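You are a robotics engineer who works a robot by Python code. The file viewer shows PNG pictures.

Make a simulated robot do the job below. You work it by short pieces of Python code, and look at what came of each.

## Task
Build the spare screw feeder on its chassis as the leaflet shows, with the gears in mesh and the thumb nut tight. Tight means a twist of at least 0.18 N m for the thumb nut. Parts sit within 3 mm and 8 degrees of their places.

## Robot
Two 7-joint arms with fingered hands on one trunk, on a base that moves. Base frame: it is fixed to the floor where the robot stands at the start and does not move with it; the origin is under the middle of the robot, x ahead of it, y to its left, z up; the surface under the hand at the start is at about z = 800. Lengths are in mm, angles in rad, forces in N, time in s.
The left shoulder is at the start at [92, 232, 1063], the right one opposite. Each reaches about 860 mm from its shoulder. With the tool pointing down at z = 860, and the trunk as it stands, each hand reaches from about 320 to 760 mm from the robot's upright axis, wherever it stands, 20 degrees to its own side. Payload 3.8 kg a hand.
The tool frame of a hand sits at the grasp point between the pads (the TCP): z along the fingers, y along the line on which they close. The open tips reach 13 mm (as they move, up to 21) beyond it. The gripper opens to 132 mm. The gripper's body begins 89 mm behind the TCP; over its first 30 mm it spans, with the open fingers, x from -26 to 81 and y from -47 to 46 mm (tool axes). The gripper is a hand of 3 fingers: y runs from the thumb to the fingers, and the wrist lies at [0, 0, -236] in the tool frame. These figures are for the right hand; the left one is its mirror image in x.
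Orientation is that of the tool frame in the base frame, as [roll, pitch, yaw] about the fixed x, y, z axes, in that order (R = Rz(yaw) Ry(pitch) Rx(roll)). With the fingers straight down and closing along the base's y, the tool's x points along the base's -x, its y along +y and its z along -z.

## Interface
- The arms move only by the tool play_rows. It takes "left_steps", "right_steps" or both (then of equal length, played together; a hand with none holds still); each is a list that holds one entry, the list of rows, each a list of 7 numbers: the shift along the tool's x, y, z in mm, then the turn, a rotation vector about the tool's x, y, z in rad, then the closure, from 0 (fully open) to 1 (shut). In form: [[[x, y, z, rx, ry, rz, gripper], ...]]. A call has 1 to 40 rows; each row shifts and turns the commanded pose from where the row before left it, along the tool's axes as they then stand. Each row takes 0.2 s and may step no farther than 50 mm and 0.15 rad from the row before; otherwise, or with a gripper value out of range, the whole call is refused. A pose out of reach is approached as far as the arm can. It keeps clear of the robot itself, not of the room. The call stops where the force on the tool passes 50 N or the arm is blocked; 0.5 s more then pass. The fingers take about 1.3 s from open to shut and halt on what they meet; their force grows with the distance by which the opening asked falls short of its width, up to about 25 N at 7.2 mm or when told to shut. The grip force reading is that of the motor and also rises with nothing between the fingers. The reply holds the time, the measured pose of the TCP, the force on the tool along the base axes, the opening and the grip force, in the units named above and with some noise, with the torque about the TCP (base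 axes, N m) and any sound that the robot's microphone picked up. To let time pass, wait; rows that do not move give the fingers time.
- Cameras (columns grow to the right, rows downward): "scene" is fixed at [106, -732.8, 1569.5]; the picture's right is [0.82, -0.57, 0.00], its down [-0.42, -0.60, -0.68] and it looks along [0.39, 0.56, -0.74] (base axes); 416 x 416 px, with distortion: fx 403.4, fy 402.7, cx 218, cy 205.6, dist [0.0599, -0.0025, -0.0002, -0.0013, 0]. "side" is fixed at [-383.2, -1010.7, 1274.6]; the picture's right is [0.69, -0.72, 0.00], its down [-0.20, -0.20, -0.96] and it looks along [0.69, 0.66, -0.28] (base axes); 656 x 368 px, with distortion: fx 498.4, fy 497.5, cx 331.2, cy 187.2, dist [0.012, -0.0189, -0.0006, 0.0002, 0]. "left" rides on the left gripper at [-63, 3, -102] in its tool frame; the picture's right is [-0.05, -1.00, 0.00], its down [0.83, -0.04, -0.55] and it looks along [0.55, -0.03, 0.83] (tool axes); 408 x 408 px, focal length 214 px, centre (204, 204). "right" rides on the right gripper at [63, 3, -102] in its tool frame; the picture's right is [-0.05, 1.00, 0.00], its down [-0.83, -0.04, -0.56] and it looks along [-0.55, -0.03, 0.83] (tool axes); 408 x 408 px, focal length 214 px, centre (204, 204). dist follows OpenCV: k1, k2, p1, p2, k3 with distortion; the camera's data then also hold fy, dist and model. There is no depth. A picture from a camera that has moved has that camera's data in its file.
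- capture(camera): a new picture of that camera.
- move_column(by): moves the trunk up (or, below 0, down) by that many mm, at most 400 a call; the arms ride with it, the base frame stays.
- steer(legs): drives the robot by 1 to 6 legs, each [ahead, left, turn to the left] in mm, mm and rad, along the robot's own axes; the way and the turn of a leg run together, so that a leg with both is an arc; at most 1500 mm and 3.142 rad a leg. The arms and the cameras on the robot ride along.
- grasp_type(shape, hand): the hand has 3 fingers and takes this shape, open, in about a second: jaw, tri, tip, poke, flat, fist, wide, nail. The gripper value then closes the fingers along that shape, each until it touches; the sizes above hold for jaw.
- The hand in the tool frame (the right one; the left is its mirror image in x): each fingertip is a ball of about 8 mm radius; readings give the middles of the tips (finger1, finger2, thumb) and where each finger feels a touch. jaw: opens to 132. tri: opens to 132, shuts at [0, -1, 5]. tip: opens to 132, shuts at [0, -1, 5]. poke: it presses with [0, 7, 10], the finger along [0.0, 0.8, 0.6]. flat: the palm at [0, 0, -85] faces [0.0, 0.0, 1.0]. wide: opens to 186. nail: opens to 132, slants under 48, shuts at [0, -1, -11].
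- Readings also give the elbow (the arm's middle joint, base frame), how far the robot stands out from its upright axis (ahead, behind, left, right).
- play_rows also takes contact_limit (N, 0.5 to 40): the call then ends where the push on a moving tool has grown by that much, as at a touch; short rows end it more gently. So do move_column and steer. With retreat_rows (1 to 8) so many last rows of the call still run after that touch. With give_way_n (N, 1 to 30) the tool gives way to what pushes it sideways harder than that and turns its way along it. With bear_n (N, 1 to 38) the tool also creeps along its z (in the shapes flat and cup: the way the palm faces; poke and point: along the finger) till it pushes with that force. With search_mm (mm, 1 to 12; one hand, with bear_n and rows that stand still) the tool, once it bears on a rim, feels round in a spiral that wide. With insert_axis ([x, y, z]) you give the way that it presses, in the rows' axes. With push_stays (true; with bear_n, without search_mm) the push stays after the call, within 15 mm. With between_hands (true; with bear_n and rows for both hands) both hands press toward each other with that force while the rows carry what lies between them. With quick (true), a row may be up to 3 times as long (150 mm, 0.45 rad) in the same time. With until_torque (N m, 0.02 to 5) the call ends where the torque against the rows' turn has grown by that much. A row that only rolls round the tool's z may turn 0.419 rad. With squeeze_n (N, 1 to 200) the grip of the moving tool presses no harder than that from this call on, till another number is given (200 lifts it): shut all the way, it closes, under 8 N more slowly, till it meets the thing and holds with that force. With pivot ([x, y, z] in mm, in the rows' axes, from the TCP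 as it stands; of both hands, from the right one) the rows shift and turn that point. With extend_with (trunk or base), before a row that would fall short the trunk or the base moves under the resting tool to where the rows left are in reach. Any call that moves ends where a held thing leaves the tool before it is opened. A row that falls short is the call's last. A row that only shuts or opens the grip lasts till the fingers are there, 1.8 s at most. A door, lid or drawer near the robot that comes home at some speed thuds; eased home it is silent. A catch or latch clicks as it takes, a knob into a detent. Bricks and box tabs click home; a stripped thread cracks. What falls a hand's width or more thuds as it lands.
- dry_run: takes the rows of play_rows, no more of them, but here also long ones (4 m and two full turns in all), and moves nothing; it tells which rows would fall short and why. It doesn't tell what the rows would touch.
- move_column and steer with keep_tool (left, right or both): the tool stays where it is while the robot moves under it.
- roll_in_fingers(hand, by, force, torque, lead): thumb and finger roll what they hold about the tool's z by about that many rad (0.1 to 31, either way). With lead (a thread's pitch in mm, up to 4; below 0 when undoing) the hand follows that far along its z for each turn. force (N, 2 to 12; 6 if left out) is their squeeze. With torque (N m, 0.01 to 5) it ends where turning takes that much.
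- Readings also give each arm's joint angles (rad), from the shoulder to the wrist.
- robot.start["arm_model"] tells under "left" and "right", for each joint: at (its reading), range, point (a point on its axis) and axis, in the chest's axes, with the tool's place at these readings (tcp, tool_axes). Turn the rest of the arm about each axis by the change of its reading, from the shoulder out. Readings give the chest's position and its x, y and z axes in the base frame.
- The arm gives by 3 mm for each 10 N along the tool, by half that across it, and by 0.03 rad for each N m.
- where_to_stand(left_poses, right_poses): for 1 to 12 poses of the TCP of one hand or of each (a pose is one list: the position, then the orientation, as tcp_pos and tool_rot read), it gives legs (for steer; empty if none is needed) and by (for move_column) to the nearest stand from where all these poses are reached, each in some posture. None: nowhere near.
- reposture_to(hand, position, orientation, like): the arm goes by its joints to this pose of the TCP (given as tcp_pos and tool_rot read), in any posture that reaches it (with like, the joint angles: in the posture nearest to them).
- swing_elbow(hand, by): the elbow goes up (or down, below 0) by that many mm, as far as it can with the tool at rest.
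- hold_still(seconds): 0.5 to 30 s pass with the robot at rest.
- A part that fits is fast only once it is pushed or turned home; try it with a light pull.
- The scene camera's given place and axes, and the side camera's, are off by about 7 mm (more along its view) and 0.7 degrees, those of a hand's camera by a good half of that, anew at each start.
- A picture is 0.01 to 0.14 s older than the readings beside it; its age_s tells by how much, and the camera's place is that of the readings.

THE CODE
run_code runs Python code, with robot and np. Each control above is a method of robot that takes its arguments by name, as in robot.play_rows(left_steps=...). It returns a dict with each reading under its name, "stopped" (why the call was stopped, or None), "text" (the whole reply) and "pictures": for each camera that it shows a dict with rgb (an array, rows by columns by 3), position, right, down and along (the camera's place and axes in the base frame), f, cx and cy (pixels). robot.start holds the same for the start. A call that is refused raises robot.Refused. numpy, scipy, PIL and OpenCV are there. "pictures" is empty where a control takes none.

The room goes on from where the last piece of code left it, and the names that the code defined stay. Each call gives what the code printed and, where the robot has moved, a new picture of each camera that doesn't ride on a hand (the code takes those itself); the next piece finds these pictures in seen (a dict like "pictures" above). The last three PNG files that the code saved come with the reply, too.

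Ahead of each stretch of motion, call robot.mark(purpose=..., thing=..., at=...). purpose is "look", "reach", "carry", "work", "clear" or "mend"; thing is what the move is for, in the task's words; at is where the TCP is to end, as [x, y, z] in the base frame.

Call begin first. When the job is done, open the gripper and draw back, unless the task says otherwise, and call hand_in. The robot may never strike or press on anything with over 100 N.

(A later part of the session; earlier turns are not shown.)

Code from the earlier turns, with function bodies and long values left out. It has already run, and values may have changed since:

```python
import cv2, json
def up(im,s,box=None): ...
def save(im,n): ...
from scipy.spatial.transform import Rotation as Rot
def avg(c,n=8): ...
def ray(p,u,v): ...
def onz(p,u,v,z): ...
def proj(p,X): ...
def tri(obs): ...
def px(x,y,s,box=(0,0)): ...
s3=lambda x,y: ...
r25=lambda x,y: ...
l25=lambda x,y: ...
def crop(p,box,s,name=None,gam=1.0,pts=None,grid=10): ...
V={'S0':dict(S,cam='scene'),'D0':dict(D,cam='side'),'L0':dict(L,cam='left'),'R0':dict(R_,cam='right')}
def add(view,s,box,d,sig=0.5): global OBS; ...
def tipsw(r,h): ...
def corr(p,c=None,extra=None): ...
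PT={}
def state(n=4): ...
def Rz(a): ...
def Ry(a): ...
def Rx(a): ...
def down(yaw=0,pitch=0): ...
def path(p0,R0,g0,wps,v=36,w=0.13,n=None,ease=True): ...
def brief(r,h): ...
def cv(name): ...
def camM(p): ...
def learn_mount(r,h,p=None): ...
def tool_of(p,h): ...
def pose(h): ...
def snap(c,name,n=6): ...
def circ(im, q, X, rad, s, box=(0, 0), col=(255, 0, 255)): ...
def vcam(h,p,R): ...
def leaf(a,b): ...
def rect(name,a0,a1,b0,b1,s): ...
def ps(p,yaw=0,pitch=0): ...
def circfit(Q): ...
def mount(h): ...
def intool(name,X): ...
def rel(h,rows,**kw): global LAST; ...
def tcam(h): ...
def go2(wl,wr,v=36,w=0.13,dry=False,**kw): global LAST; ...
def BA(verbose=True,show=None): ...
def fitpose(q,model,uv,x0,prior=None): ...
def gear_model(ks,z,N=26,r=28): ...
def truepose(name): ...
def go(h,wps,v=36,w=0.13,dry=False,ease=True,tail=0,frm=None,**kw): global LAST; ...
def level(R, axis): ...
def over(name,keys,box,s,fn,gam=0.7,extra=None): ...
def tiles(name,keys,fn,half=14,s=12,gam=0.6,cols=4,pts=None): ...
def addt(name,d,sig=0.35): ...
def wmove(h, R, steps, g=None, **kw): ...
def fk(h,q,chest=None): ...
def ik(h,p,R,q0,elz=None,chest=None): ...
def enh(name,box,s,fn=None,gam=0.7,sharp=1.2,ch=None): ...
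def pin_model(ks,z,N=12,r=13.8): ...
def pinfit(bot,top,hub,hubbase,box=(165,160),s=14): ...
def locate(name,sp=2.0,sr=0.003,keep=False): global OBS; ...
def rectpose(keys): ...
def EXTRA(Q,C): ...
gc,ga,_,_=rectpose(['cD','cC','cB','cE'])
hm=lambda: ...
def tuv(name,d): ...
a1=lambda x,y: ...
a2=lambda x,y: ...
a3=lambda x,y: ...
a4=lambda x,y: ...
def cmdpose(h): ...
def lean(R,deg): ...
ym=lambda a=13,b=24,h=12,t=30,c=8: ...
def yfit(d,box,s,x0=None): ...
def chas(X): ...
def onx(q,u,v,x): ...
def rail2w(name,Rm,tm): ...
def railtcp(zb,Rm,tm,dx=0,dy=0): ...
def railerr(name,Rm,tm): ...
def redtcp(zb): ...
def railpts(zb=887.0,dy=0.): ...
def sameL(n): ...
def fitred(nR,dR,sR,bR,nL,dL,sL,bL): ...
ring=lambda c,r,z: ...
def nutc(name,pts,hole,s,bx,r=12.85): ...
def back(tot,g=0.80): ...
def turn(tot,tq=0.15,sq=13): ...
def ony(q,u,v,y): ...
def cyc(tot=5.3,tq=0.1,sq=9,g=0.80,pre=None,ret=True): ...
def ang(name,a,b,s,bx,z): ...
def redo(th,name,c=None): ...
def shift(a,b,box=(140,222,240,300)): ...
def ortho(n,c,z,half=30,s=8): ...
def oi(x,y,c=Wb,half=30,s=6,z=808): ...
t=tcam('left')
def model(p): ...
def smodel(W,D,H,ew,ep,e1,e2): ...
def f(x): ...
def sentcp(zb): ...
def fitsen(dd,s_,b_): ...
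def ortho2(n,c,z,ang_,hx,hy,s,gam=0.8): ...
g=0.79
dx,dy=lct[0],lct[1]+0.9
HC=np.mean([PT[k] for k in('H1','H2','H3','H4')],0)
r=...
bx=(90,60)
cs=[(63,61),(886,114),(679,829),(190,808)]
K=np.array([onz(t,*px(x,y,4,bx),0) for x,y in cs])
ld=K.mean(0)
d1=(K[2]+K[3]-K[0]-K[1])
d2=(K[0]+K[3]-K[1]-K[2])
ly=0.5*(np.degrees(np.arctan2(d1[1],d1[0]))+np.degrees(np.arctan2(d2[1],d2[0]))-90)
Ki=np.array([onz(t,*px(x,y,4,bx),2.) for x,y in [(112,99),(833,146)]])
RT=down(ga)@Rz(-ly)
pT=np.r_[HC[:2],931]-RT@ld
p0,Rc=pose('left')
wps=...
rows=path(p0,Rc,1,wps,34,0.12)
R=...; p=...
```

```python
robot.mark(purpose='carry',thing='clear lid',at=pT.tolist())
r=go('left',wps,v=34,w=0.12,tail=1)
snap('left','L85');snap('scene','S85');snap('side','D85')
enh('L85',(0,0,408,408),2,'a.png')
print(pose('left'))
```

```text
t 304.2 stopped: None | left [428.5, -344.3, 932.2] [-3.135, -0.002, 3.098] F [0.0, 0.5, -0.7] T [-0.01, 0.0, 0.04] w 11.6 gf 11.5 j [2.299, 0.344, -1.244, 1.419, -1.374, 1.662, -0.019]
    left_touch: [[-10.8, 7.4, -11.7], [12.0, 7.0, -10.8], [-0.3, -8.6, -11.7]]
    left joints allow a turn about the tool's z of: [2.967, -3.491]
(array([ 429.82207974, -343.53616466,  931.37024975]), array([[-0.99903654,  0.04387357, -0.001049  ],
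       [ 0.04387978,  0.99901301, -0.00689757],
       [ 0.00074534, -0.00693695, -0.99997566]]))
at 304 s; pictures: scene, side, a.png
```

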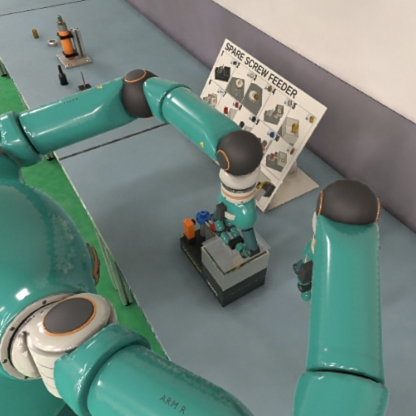

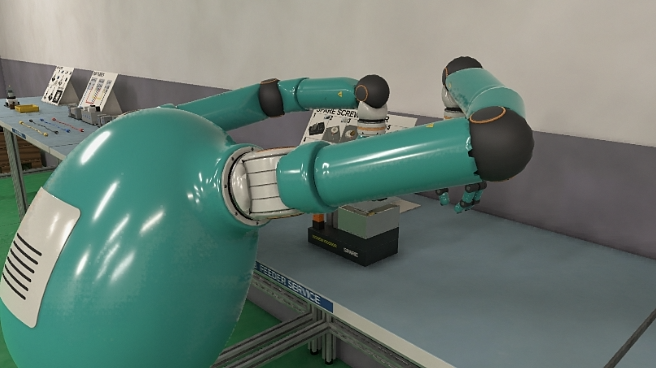

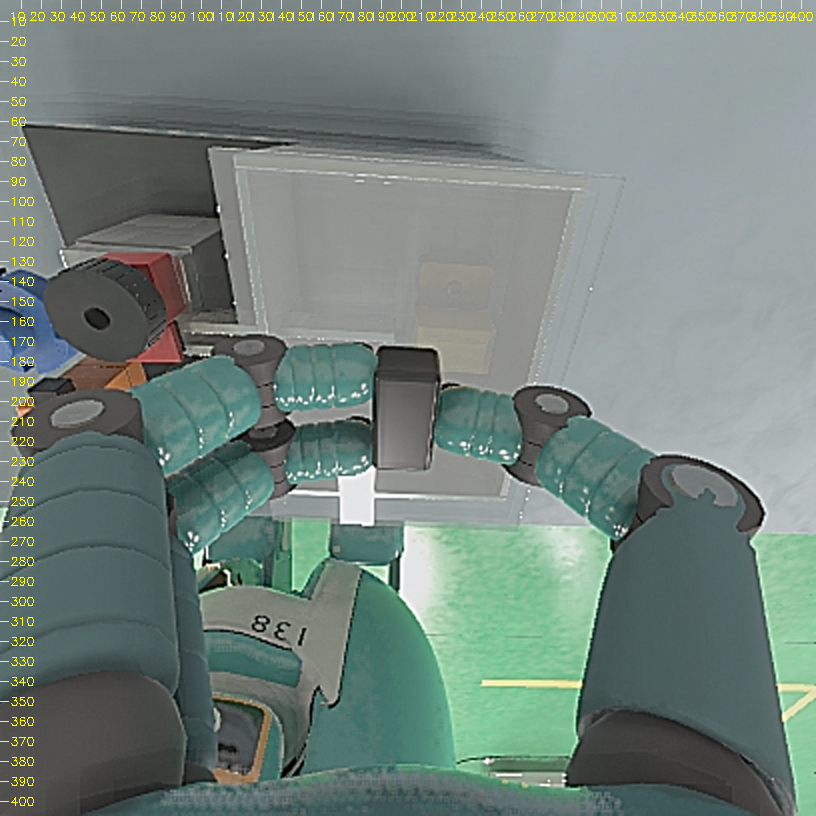

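```python
box=(90,55,330,275)
im=enh('L85',box,4,'a.png',gam=1.0,sharp=1.5)
t=tcam('left')
print('lid corners px',proj(t,K).round(1))
print({k:proj(cv('L85'),PT[k]).round(1) for k in ['H1','H2','H3','H4','cF','cH','post','nuth']})
org=tiles('L85',['H1','H2','H3','H4','cH','nuth','cG','cHb'],'b.png',half=14,s=10,gam=1.0)
print(org)
print({k:np.round(PT[k],1) for k in PT})
```

```text
lid corners px [[105.4  74.9]
 [311.1  88.1]
 [259.4 266.9]
 [137.1 261.6]]
{'H1': array([[116.9,  79.1]]), 'H2': array([[293.2,  91. ]]), 'H3': array([[252.2, 250.3]]), 'H4': array([[140.7, 246.6]]), 'cF': array([[ 56. , 188.3]]), 'cH': array([[ 9.7, 62.3]]), 'post': array([[ -3.9, 169.6]]), 'nuth': array([[ 49.6, 159.5]])}
{'H1': (103, 65), 'H2': (251, 77), 'H3': (182, 236), 'H4': (43, 233), 'cH': (-4, 20), 'nuth': (8, 118), 'cG': (3, 132), 'cHb': (-59, 20)}
{'blk': array([ 424.8, -273.5,  887.1]), 'cA': array([ 373.1, -383. ,  804. ]), 'cB': array([ 373.1, -383. ,  867.9]), 'cC': array([ 481.4, -388.4,  867.8]), 'cD': array([ 485.8, -304.9,  867.8]), 'cE': array([ 377.2, -299.1,  867.9]), 'cF': array([ 382.9, -194.6,  839.1]), 'cG': array([ 382.8, -194.7,  804. ]), 'cH': array([ 491.2, -200.2,  839.1]), 'gear': array([551. ,  23.1, 816.8]), 'lBL': array([639.6, 200.3, 803.9]), 'lBR': array([ 618.2, -220.3,  803.9]), 'lTL': array([ 790.3,  192.7, 1063.8]), 'lTR': array([ 768.9, -228.2, 1063.7]), 'lid1': array([392.1, 101.2, 804.2]), 'lid2': array([456.1,  12.6, 804.2]), 'lid3': array([387. , -37.2, 804.1]), 'lid4': array([323.5,  52. , 804.2]), 'nut': array([ 428.6, -540.2,  814.2]), 'pin1': array([ 402.4, -344.2,  858.8]), 'pin2': array([ 441.2, -345.8,  858.8]), 'pinion': array([ 612.5, -298.3,  817.5]), 'post': array([ 435.7, -216.7,  909.8]), 'railE': array([ 464.9, -125.5,  813.5]), 'railH':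 array([389.4, -94.2, 807. ]), 'red': array([ 609.7, -548.9,  813. ]), 'f1': array([665.4, -73.1, 874. ]), 'f2': array([631.8, -71. , 814.8]), 'f3': array([671.9, -52.6, 887.7]), 'f4': array([631.3, -49.2, 811. ]), 'f5': array([717.5, -55.1, 962.9]), 'f6': array([720.5,  25.3, 963.5]), 'f7': array([ 754. , -217.9, 1039.6]), 'f8': array([ 703.8, -210.7,  965.3]), 'h1': array([ 572.7, -354.7,  855. ]), 'h2': array([ 650.1, -388.5,  855. ]), 'h3': array([ 606.5, -488.1,  855. ]), 'h3b': array([ 606. , -489.4,  805.1]), 'h4': array([ 529.3, -454.7,  855. ]), 'h4b': array([ 530.3, -455.3,  805.1]), 'blk2': array([ 426.6, -236.6,  887. ]), 'blk3': array([ 460.7, -238.2,  887. ]), 'blk4': array([ 458.4, -275. ,  887. ]), 'cHb': array([ 491.2, -200.1,  804. ]), 'railS': array([ 359.7, -103.4,  813.5]), 'railh': array([371.9, -90.4, 807. ]), 'sock1': array([ 390. , -203. ,  859.3]), 'sock2': array([ 407.6, -203.7,  859.2]), 'sock3': array([ 389. , -226.2,  859.3]), 'spin': array([ 449.3, -244.5,  894.2]), 'stud': array([ 448.2, -262.7,  919.5]), 'cCb': array([ 481.2, -388.4,  804.1]), 'h1b': array([ 574.1, -355.1,  805.1]), 'hp1': array([ 611.7, -414.4,  821. ]), 'hp2': array([ 599.9, -442.1,  820.9]), 'key1': array([ 398.8, -209.6,  869.1]), 'key2': array([ 398. , -220.9,  869.1]), 'sock4': array([ 406. , -226.9,  859.3]), 'H1': array([ 485.5, -304.6,  918.2]), 'H2': array([ 481.2, -388.4,  918.2]), 'H3': array([ 373.3, -382.9,  918.2]), 'H4': array([ 377.6, -299. ,  918.2]), 'Hp1': array([ 443.5, -362.1,  884.1]), 'Hp2': array([ 413.5, -360.5,  884.1]), 'fE': array([403.4, -86.8, 807.1]), 'fS': array([367. , -79.2, 807. ]), 'rE1': array([ 463.5, -131.6,  813.7]), 'rE2': array([ 466. , -119.5,  813.7]), 'rS1': array([ 358.4, -109.1,  813.7]), 'rS2': array([360.8, -97.4, 813.7]),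 'q1': array([ 628.9, -536. ,  813. ]), 'q2': array([ 613.6, -562.3,  813. ]), 'q2b': array([ 613.7, -562.1,  799.9]), 'q3': array([ 596.5, -552.9,  813. ]), 'q4': array([ 611.8, -526.2,  813. ]), 'nuth': array([ 448.2, -262.7,  924.1]), 'dE': array([ 377.2, -299.1,  839.1]), 'dD': array([ 485.8, -304.9,  839.1]), 'blk3b': array([ 460.7, -238.2,  839.1])}
at 304 s; pictures: a.png, b.png
```

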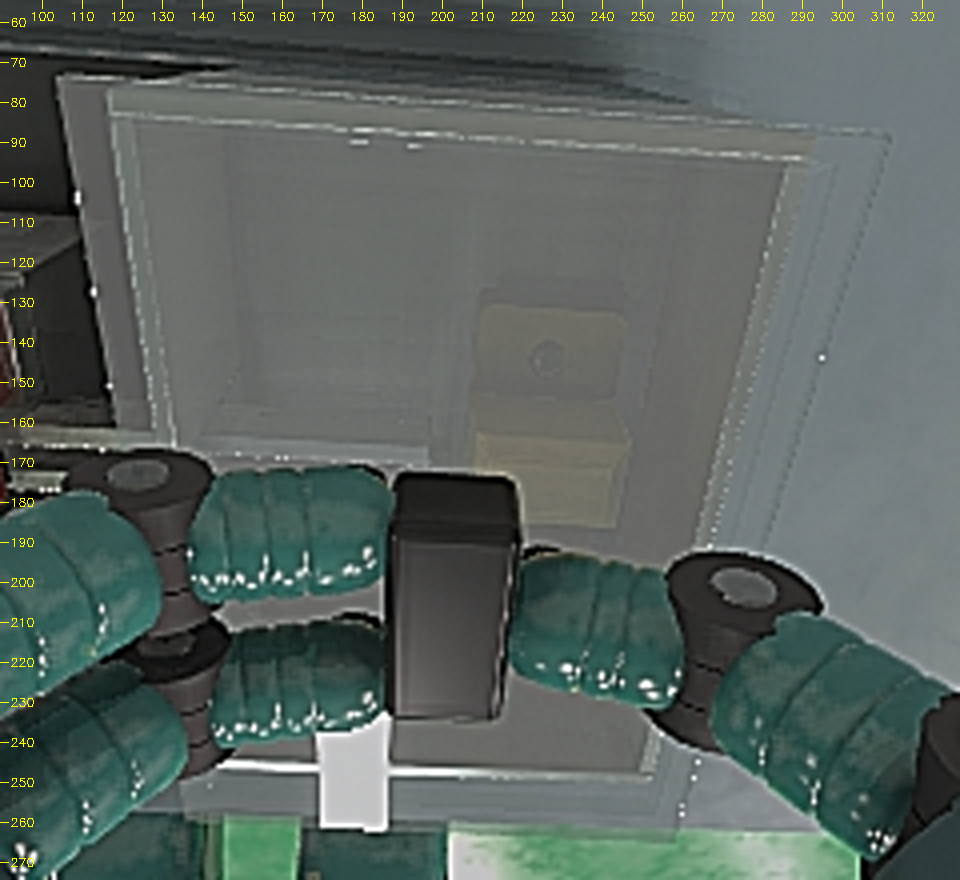

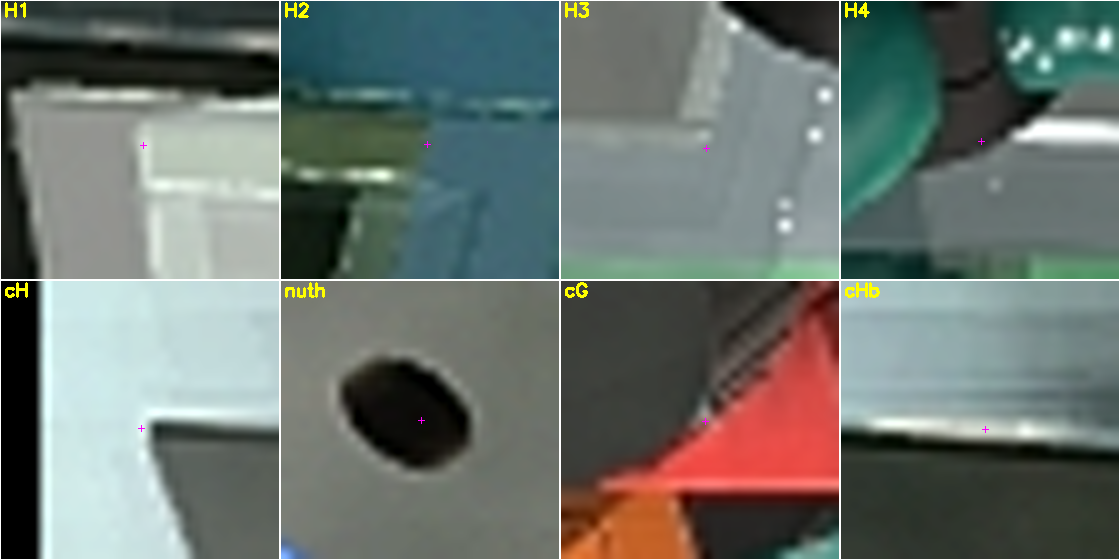

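```python
addt('L85',{'H1':(135,118),'H2':(431,118),'H3':(710,141),'cH':(149,423),'nuth':(406,413)})
locate('L85')
p,R=truepose('L85');print(p,R, np.degrees(np.arctan2(R[1,0],R[0,0])))
for z in (0,-1,-2):
    # lid corners with plate top at tool z
    t=tcam('left')
    uv=np.array([[90+63/4,60+61/4],[90+886/4,60+114/4],[90+679/4,60+829/4],[90+190/4,60+808/4]])
    uv=proj(t,K)
    Kz=np.array([onz(t,u,z) for u in uv]) if True else None
    W=p+Kz@R.T
    print(z,Kz.round(1).tolist());print('  world',W.round(1).tolist(),W.mean(0).round(2))
print(HC)
```

```text
L85 offs [ 0.16 -0.28  0.02] [-1.06 -0.13 -0.38] {'H1': [-0.2, 0.5], 'H2': [-0.0, -0.0], 'H3': [0.1, 0.2], 'cH': [-0.6, -0.1], 'nuth': [0.6, -0.8]}
[ 428.76190199 -343.66655449  930.99166556] [[-0.99890068  0.04684202  0.00180441]
 [ 0.04683654  0.99889815 -0.00296942]
 [-0.00194152 -0.00288164 -0.99999396]] 177.31547682161263
Traceback (most recent call last):
  File "code208", line 9, in <module>
    Kz=np.array([onz(t,u,z) for u in uv]) if True else None
                 ~~~^^^^^^^
TypeError: onz() missing 1 required positional argument: 'z'
at 304 s; pictures: none, as the robot has not moved
```

```python
for z in (0,-1,-2):
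    uv=proj(t,K)
    Kz=np.array([onz(t,u[0],u[1],z) for u in uv])
    W=p+Kz@R.T
    print(z,Kz.round(1).tolist());print('  world',W.round(1).tolist(),W.mean(0).round(2))
print(HC,[PT[k].round(1) for k in ('H1','H2','H3','H4')])
```

```text
0 [[-56.1, 41.5, 0.0], [-55.8, -44.7, 0.0], [57.4, -44.7, 0.0], [55.7, 41.8, 0.0]]
  world [[486.7, -304.8, 931.0], [482.4, -390.9, 931.2], [369.4, -385.7, 931.0], [375.1, -299.3, 930.8]] [ 428.39 -345.17  931.  ]
-1 [[-56.2, 41.1, -1.0], [-55.8, -44.2, -1.0], [56.2, -44.3, -1.0], [54.6, 41.4, -1.0]]
  world [[486.8, -305.2, 932.0], [482.5, -390.5, 932.2], [370.5, -385.2, 932.0], [376.2, -299.7, 931.8]] [ 429.   -345.16  932.  ]
-2 [[-56.2, 40.8, -2.0], [-55.9, -43.8, -2.0], [55.0, -43.8, -2.0], [53.4, 41.1, -2.0]]
  world [[486.8, -305.6, 933.0], [482.5, -390.0, 933.2], [371.7, -384.8, 933.0], [377.3, -300.2, 932.8]] [ 429.6  -345.15  933.  ]
[ 429.39633475 -343.73613696  918.1751544 ] [array([ 485.5, -304.6,  918.2]), array([ 481.2, -388.4,  918.2]), array([ 373.3, -382.9,  918.2]), array([ 377.6, -299. ,  918.2])]
at 304 s; pictures: none, as the robot has not moved
```

```python
robot.mark(purpose='carry',thing='clear lid',at=[429.5,-342.1,918.5])
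r=wmove('left',R,[[-0.2,0.9,-2],[-0.1,0.55,-2]]+[[0,0,-1.5]]*8,contact_limit=4)
snap('left','L86');snap('scene','S86');snap('side','D86')
im=enh('L86',box,4,'a.png',gam=1.0,sharp=1.5)
print(pose('left')[0]);print(r['text'])
org=tiles('L86',['H1','H2','H3','H4','cH','nuth','cF','blk3'],'b.png',half=14,s=10,gam=1.0)
```

```text
t 306.9 stopped: stopped in row 10 (left hand): the force on the tool changed by as much as was asked; the commanded pose now lies on the row's line, as far along as the tool got | left [427.5, -342.8, 919.9] [-3.138, 0.0, 3.098] F [-0.7, -0.1, 3.1] T [-0.03, -0.03, -0.03] w 11.1 gf 12.4 j [2.278, 0.346, -1.257, 1.442, -1.389, 1.644, -0.01]
    left_touch: [[-11.0, 6.3, -10.4], [12.1, 6.8, -11.6], [0.3, -9.4, -11.6]]
    left joints allow a turn about the tool's z of: [2.967, -3.491]
    stopped in row 10 (left hand): the force on the tool changed by as much as was asked; the commanded pose now lies on the row's line, as far along as the tool got
[ 428.701567   -341.94016634  920.01941407]
clock: 306.9
left_tcp_pos: [427.5, -342.8, 919.9]
left_tool_rot: [-3.138, 0.0, 3.098]
left_force: [-0.7, -0.1, 3.1]
left_ft_torque: [-0.03, -0.03, -0.03]
left_grip_width: 11.1
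left_grasp_force: 12.4
left_shape: nail
left_fingertips: [[-12.1, 13.2, -11.4], [11.5, 13.1, -10.6], [-0.2, -16.1, -12.5]]
left_touch: [[-11.0, 6.3, -10.4], [12.1, 6.8, -11.6], [0.3, -9.4, -11.6]]
left_joint angles: [2.278, 0.346, -1.257, 1.442, -1.389, 1.644, -0.01]
left_elbow: [410.0, -44.1, 1126.3]
right_tcp_pos: [440.5, -544.2, 972.3]
right_tool_rot: [-3.14, -0.006, -0.17]
right_force: [0.6, -0.5, 0.7]
right_ft_torque: [-0.01, 0.02, -0.03]
right_grip_width: 27.3
right_grasp_force: 0.1
right_shape: jaw
right_fingertips: [[11.8, 22.4, 4.6], [-11.8, 21.9, 6.4], [0.1, -23.3, 4.0]]
right_joint angles: [1.967, 1.751, -1.094, 1.995, -1.213, 1.747, -0.635]
right_elbow: [212.6, -727.0, 1143.5]
left joints allow a turn about the tool's z of: [2.967, -3.491]
trunk travel left (down, up): [-354.0, 128.0]
robot x, y, heading: [7.1, -198.2, 0.002]
stands out: [519.0, 280.0, 305.0, 599.0]
chest position: [55.0, -199.2, 1053.3]
chest axes: [[0.8767, -0.0014, -0.481], [0.0016, 1.0, -0.0001], [0.481, -0.0007, 0.8767]]
stopped in row 10 (left hand): the force on the tool changed by as much as was asked; the commanded pose now lies on the row's line, as far along as the tool got
at 307 s; pictures: scene, side, a.png, b.png
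```

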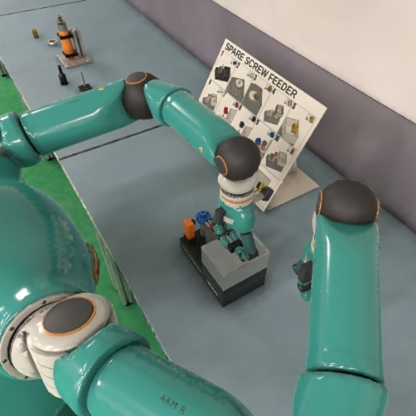

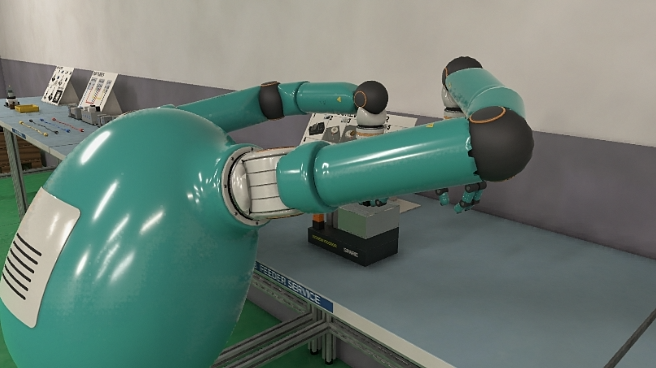

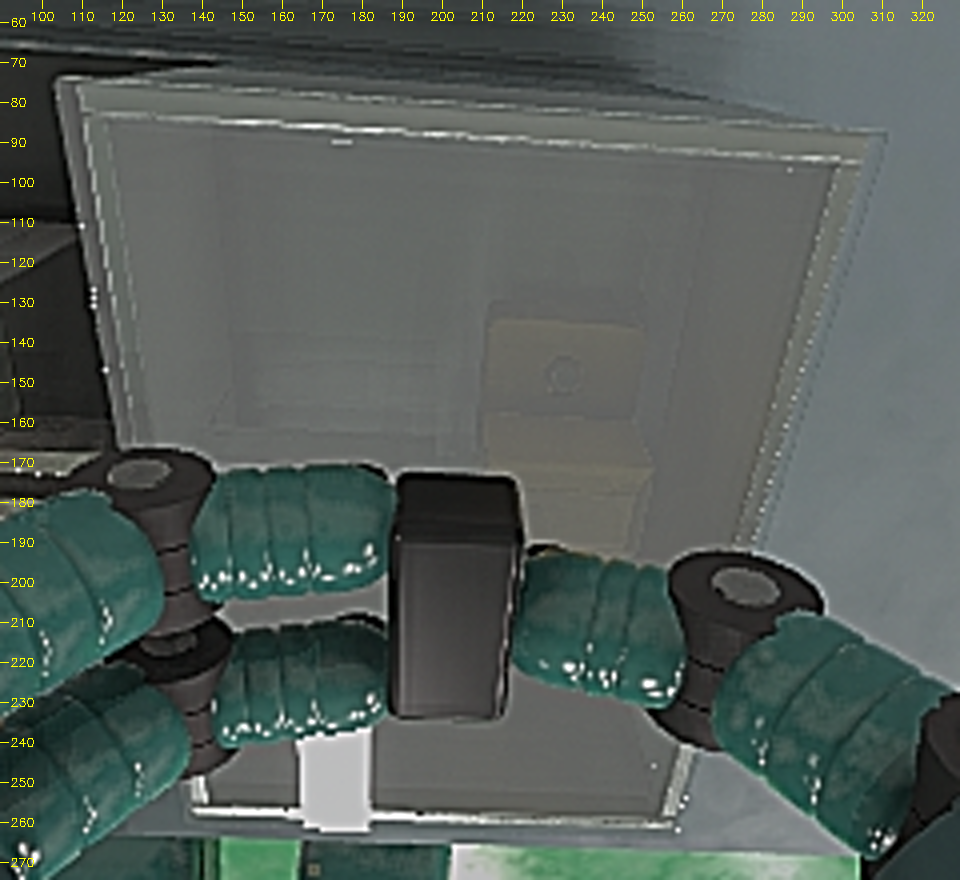

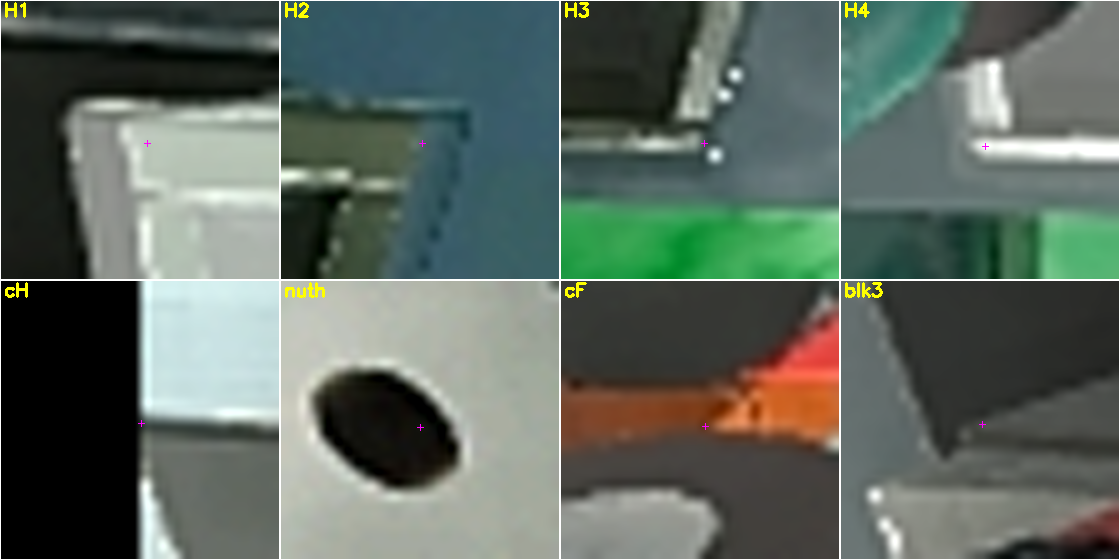

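```python
addt('L86',{'H1':(121,122),'H2':(427,120),'H3':(702,147),'H4':(978,153),'nuth':(386,428)})
locate('L86');print(truepose('L86')[0])
for k in V:
    if k[0]=='L' and k[1:].isdigit() and int(k[1:])>=78: print(k,V[k]['tcp'].round(1), truepose(k)[0].round(1))
a=enh('D86',(325,190,410,270),10,'a.png',gam=0.9)
a=enh('S86',(190,215,280,310),10,'b.png',gam=0.9)
snap('right','R86')
a=enh('R86',(0,0,408,408),2,'c.png')
```

```text
L86 offs [-0.01  0.04  0.15] [-0.83 -0.4  -1.21] {'H1': [-0.2, 0.2], 'H2': [0.1, 0.1], 'H3': [0.4, -0.1], 'H4': [-0.4, -0.0], 'nuth': [0.1, -0.3]}
[ 427.86907976 -342.33600219  918.81251777]
L78 [ 397.9 -213.8  885.5] [ 397.7 -213.6  886.1]
L79 [ 398.5 -213.   879.8] [ 398.5 -213.   879.8]
L80 [392.   34.7 827.5] [392.   34.7 827.5]
L81 [392.8  33.5 826.3] [392.8  33.5 826.3]
L82 [388.   31.3 803.8] [388.   31.3 803.8]
L83 [387.9  31.4 803.6] [387.9  31.4 803.6]
L84 [388.7  33.8 819.2] [388.7  33.8 819.2]
L85 [ 429.8 -343.5  931.4] [ 428.8 -343.7  931. ]
L86 [ 428.7 -341.9  920. ] [ 427.9 -342.3  918.8]
at 307 s; pictures: a.png, b.png, c.png
```

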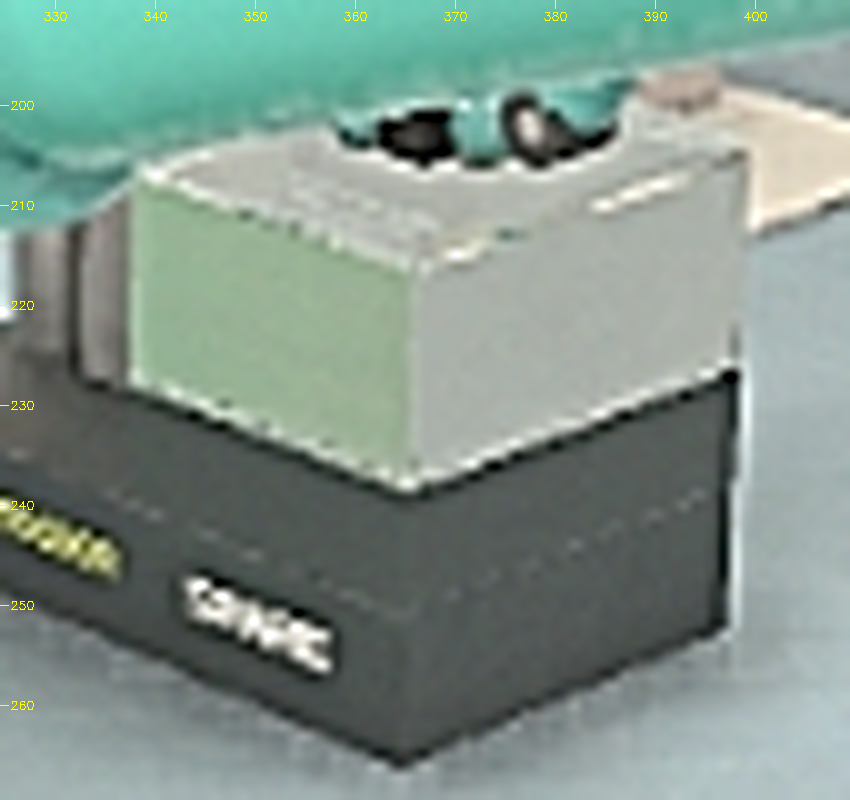

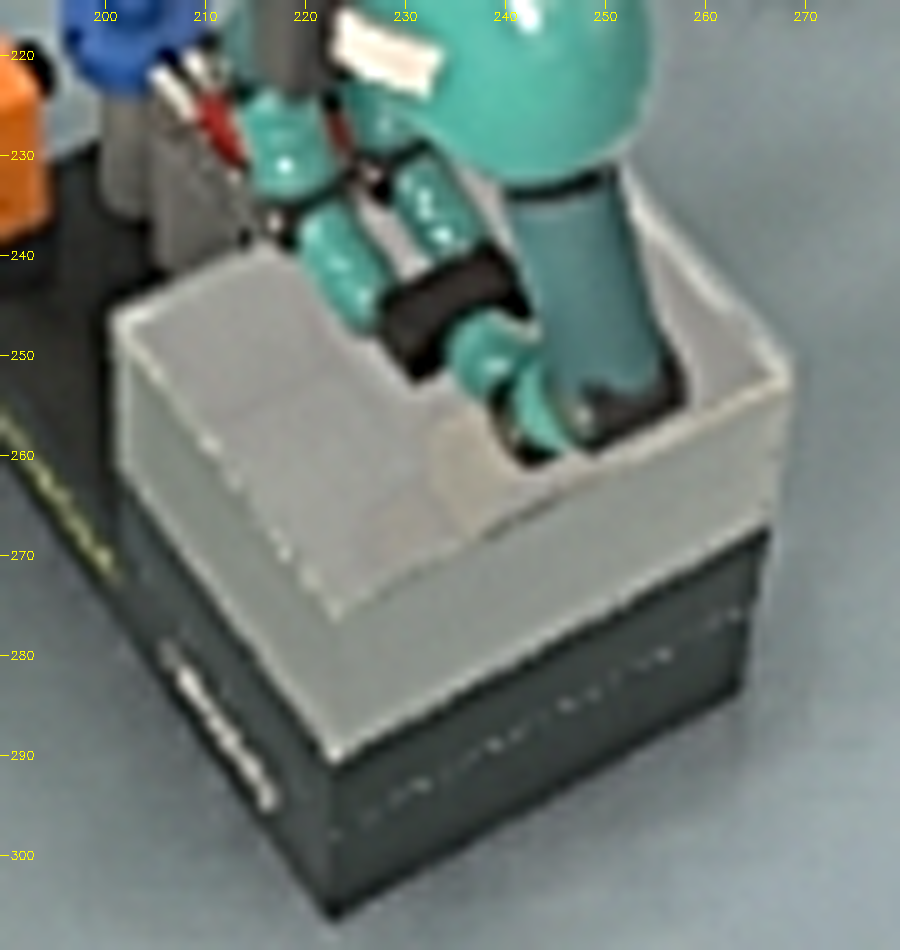

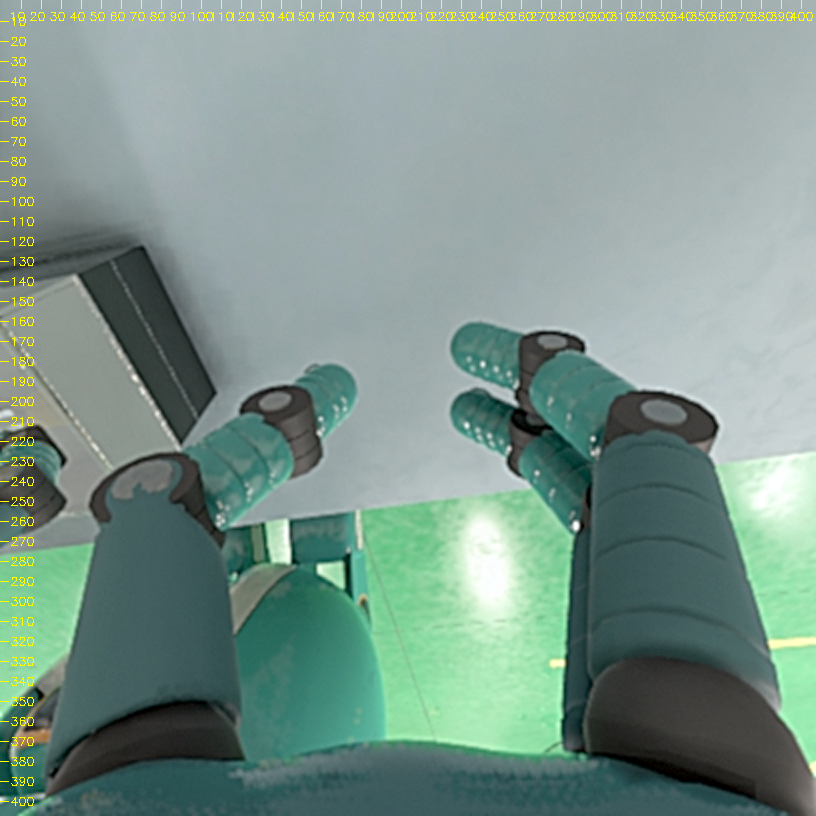

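```python
robot.mark(purpose='work',thing='clear lid',at=[428,-342.5,918.5])
r=rel('left',[[0,0,0,0,0,0,1]]*6,bear_n=10)
print([l for l in r['text'].split('\n') if 'sound' in l.lower() or 'heard' in l.lower() or 'click' in l.lower() or 'bear' in l.lower() or 'push' in l.lower()])
snap('left','L87')
im=enh('L87',box,4,'a.png',gam=1.0,sharp=1.5)
org=tiles('L87',['H1','H2','H3','H4','cH','nuth','cF','blk3'],'b.png',half=14,s=10,gam=1.0)
print(pose('left')[0])
```

```text
t 308.2 stopped: None | left [428.4, -341.8, 917.4] [-3.131, 0.003, 3.099] F [-1.1, -1.4, 10.1] T [-0.01, 0.03, -0.02] w 11.8 gf 12.0 j [2.272, 0.349, -1.258, 1.447, -1.393, 1.637, -0.009]
    left_mean force: [-0.66, -0.68, 6.7]
    left_touch: [[-11.6, 6.4, -10.4], [10.6, 7.7, -10.0], [-0.1, -9.9, -11.2]]
    left joints allow a turn about the tool's z of: [2.967, -3.491]
[]
[ 428.67721536 -342.02015685  917.71555265]
at 308 s; pictures: scene, side, a.png, b.png
```

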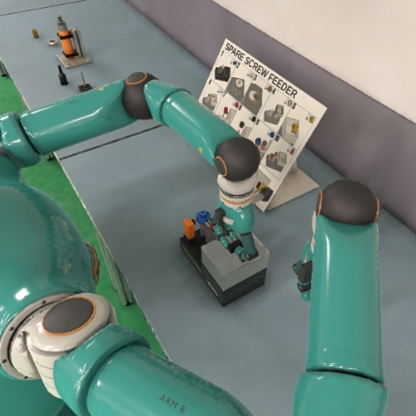

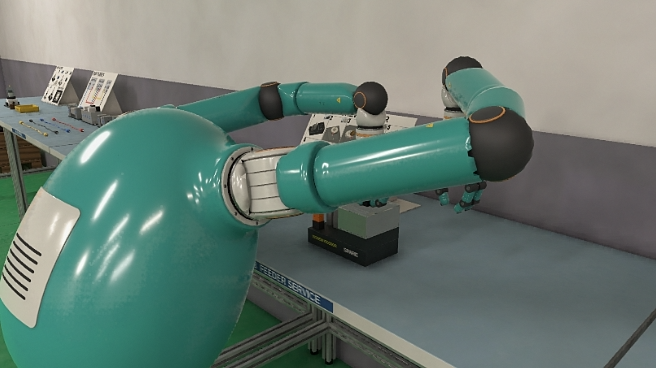

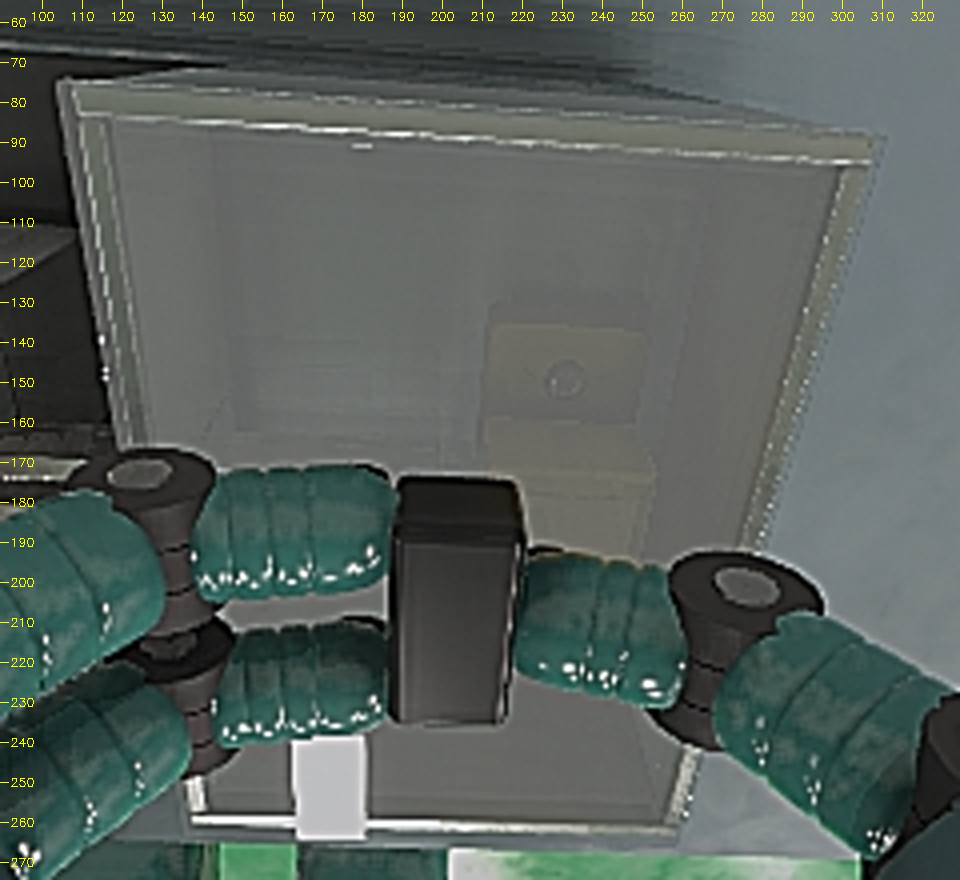

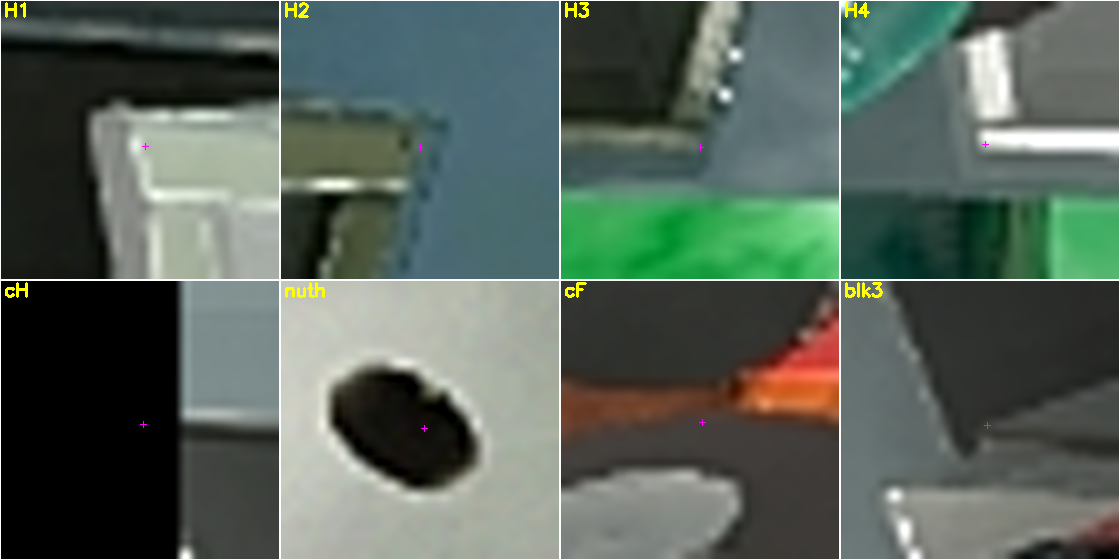

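```python
bx=(265,75,320,150)
A=[]
for n in ('L85','L86','L87'):
    im=V[n]['rgb'].astype(np.float32)[bx[1]:bx[3],bx[0]:bx[2]]
    g=im-cv2.GaussianBlur(im,(0,0),4)
    g=np.clip(128+g*9,0,255).astype(np.uint8)
    A.append(up(g,8))
save(np.hstack(A),'a.png')
A=[]
bx=(95,65,150,140)
for n in ('L85','L86','L87'):
    im=V[n]['rgb'].astype(np.float32)[bx[1]:bx[3],bx[0]:bx[2]]
    g=im-cv2.GaussianBlur(im,(0,0),4)
    g=np.clip(128+g*4,0,255).astype(np.uint8)
    A.append(up(g,8))
save(np.hstack(A),'b.png')
addt('L87',{'H1':(129,124),'H2':(420,125),'H3':(702,145),'H4':(980,151),'nuth':(404,427)})
locate('L87');print(truepose('L87')[0])
```

```text
L87 offs [0.11 0.06 0.21] [-0.74 -0.2  -0.61] {'H1': [-0.2, 0.4], 'H2': [0.2, 0.1], 'H3': [0.1, 0.0], 'H4': [-0.1, -0.4], 'nuth': [-0.1, -0.3]}
[ 427.93905569 -342.21743536  917.10675291]
at 308 s; pictures: a.png, b.png
```

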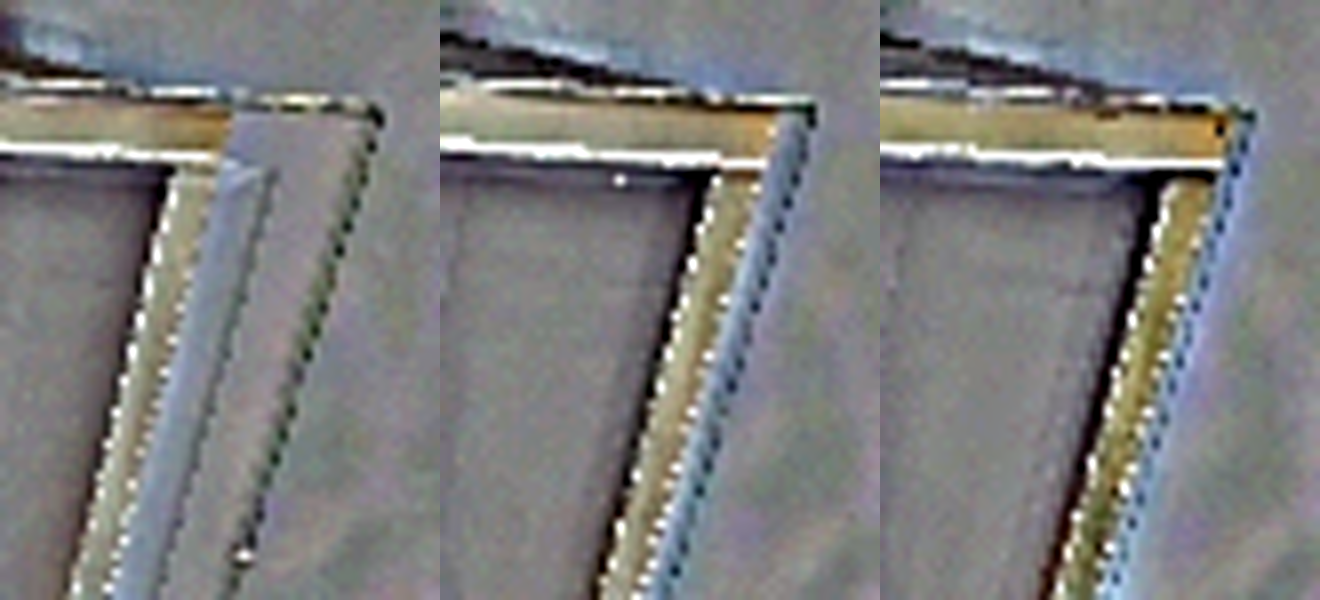

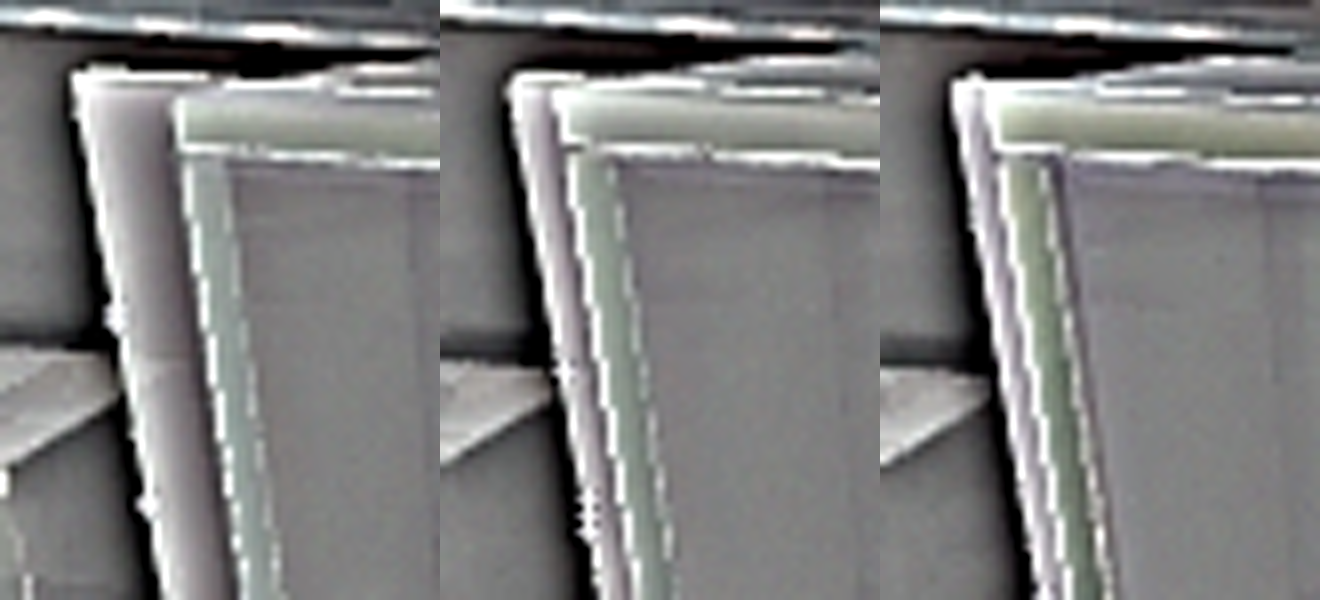

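```python
p,R=pose('left')
pE=np.array([420,-120,1010.])
robot.mark(purpose='clear',thing='clear lid',at=pE.tolist())
r=rel('left',[[0,0,-0.8,0,0,0,0.9],[0,0,0,0,0,0,0.79]])
print(r['left_grip_width'],r['left_force'],r['left_touch'])
snap('left','L88')
im=enh('L88',box,4,'a.png',gam=1.0,sharp=1.5)
p,R=pose('left')
wps=[(p+[0,0,35],R,0.79),(p+[0,35,75],R,0.6),(pE,down(-10) if False else R,0.3)]
go('left',wps,v=34,w=0.12,dry=True)
```

```text
t 309.7 stopped: None | left [428.3, -342.1, 917.3] [-3.133, 0.001, 3.099] F [-0.5, -3.3, 8.6] T [0.08, -0.01, -0.01] w 32.5 gf 7.8 j [2.274, 0.347, -1.258, 1.445, -1.393, 1.639, -0.009]
    left_touch: [[-10.6, 22.6, -4.0], [12.3, 23.1, -3.6], [0.5, -23.1, -3.4]]
    left joints allow a turn about the tool's z of: [2.967, -3.491]
32.5 [-0.5, -3.3, 8.6] [[-10.6, 22.6, -4.0], [12.3, 23.1, -3.6], [0.5, -23.1, -3.4]]
10 every row is in reach
left fingertips at the last pose, as now bent (base frame): [[433.0, -97.0, 1019.0], [409.0, -96.0, 1020.0], [419.0, -146.0, 1020.0]]
at 310 s; pictures: scene, side, a.png
```

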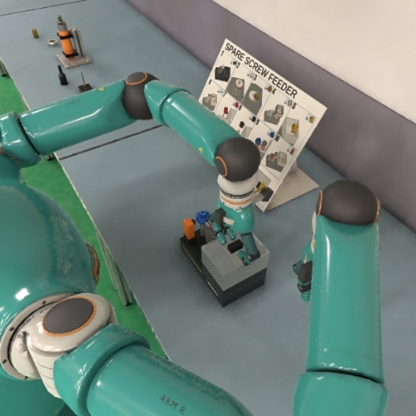

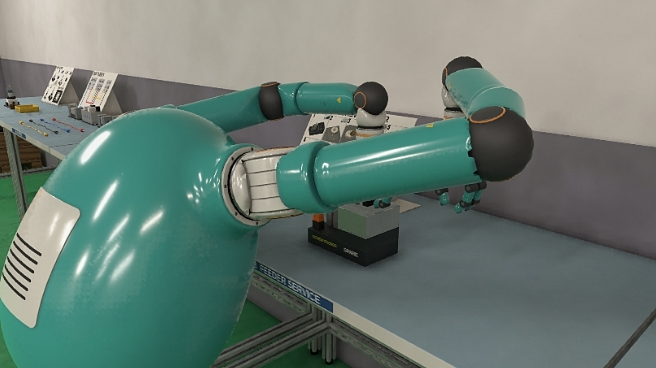

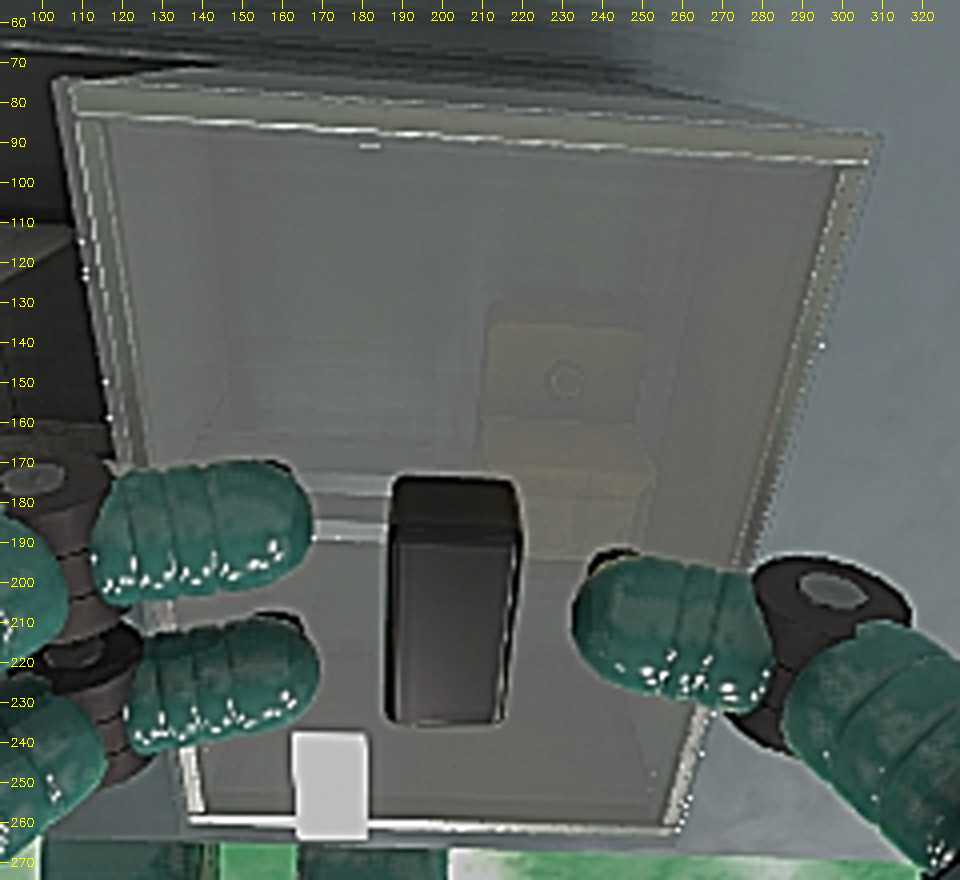

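```python
pE=np.array([435,-150,1025.])
robot.mark(purpose='clear',thing='clear lid',at=pE.tolist())
wps=[(p+[0,0,35],R,0.79),(p+[2,35,80],R,0.5),(pE,R,0.0)]
r=go('left',wps,v=30,w=0.12,tail=2)
snap('left','L89',10);snap('scene','S89',10);snap('side','D89',10)
im=enh('L89',(120,60,408,300),4,'a.png',gam=0.8,sharp=1.0)
a=enh('S89',(165,185,285,315),8,'b.png',gam=0.8)
a=enh('D89',(295,175,415,275),8,'c.png',gam=0.8)
```

```text
t 312.3 stopped: None | left [435.8, -150.4, 1022.5] [-3.134, 0.003, 3.098] F [-0.4, 0.5, 0.1] T [0.0, 0.03, 0.01] w 131.0 gf 0.1 j [2.309, 0.929, -1.133, 1.826, -1.157, 1.796, -0.119]
    left_mean force: [0.23, 0.22, 0.01]
    left joints allow a turn about the tool's z of: [2.967, -3.316]
at 312 s; pictures: scene, side, a.png, b.png, c.png
```

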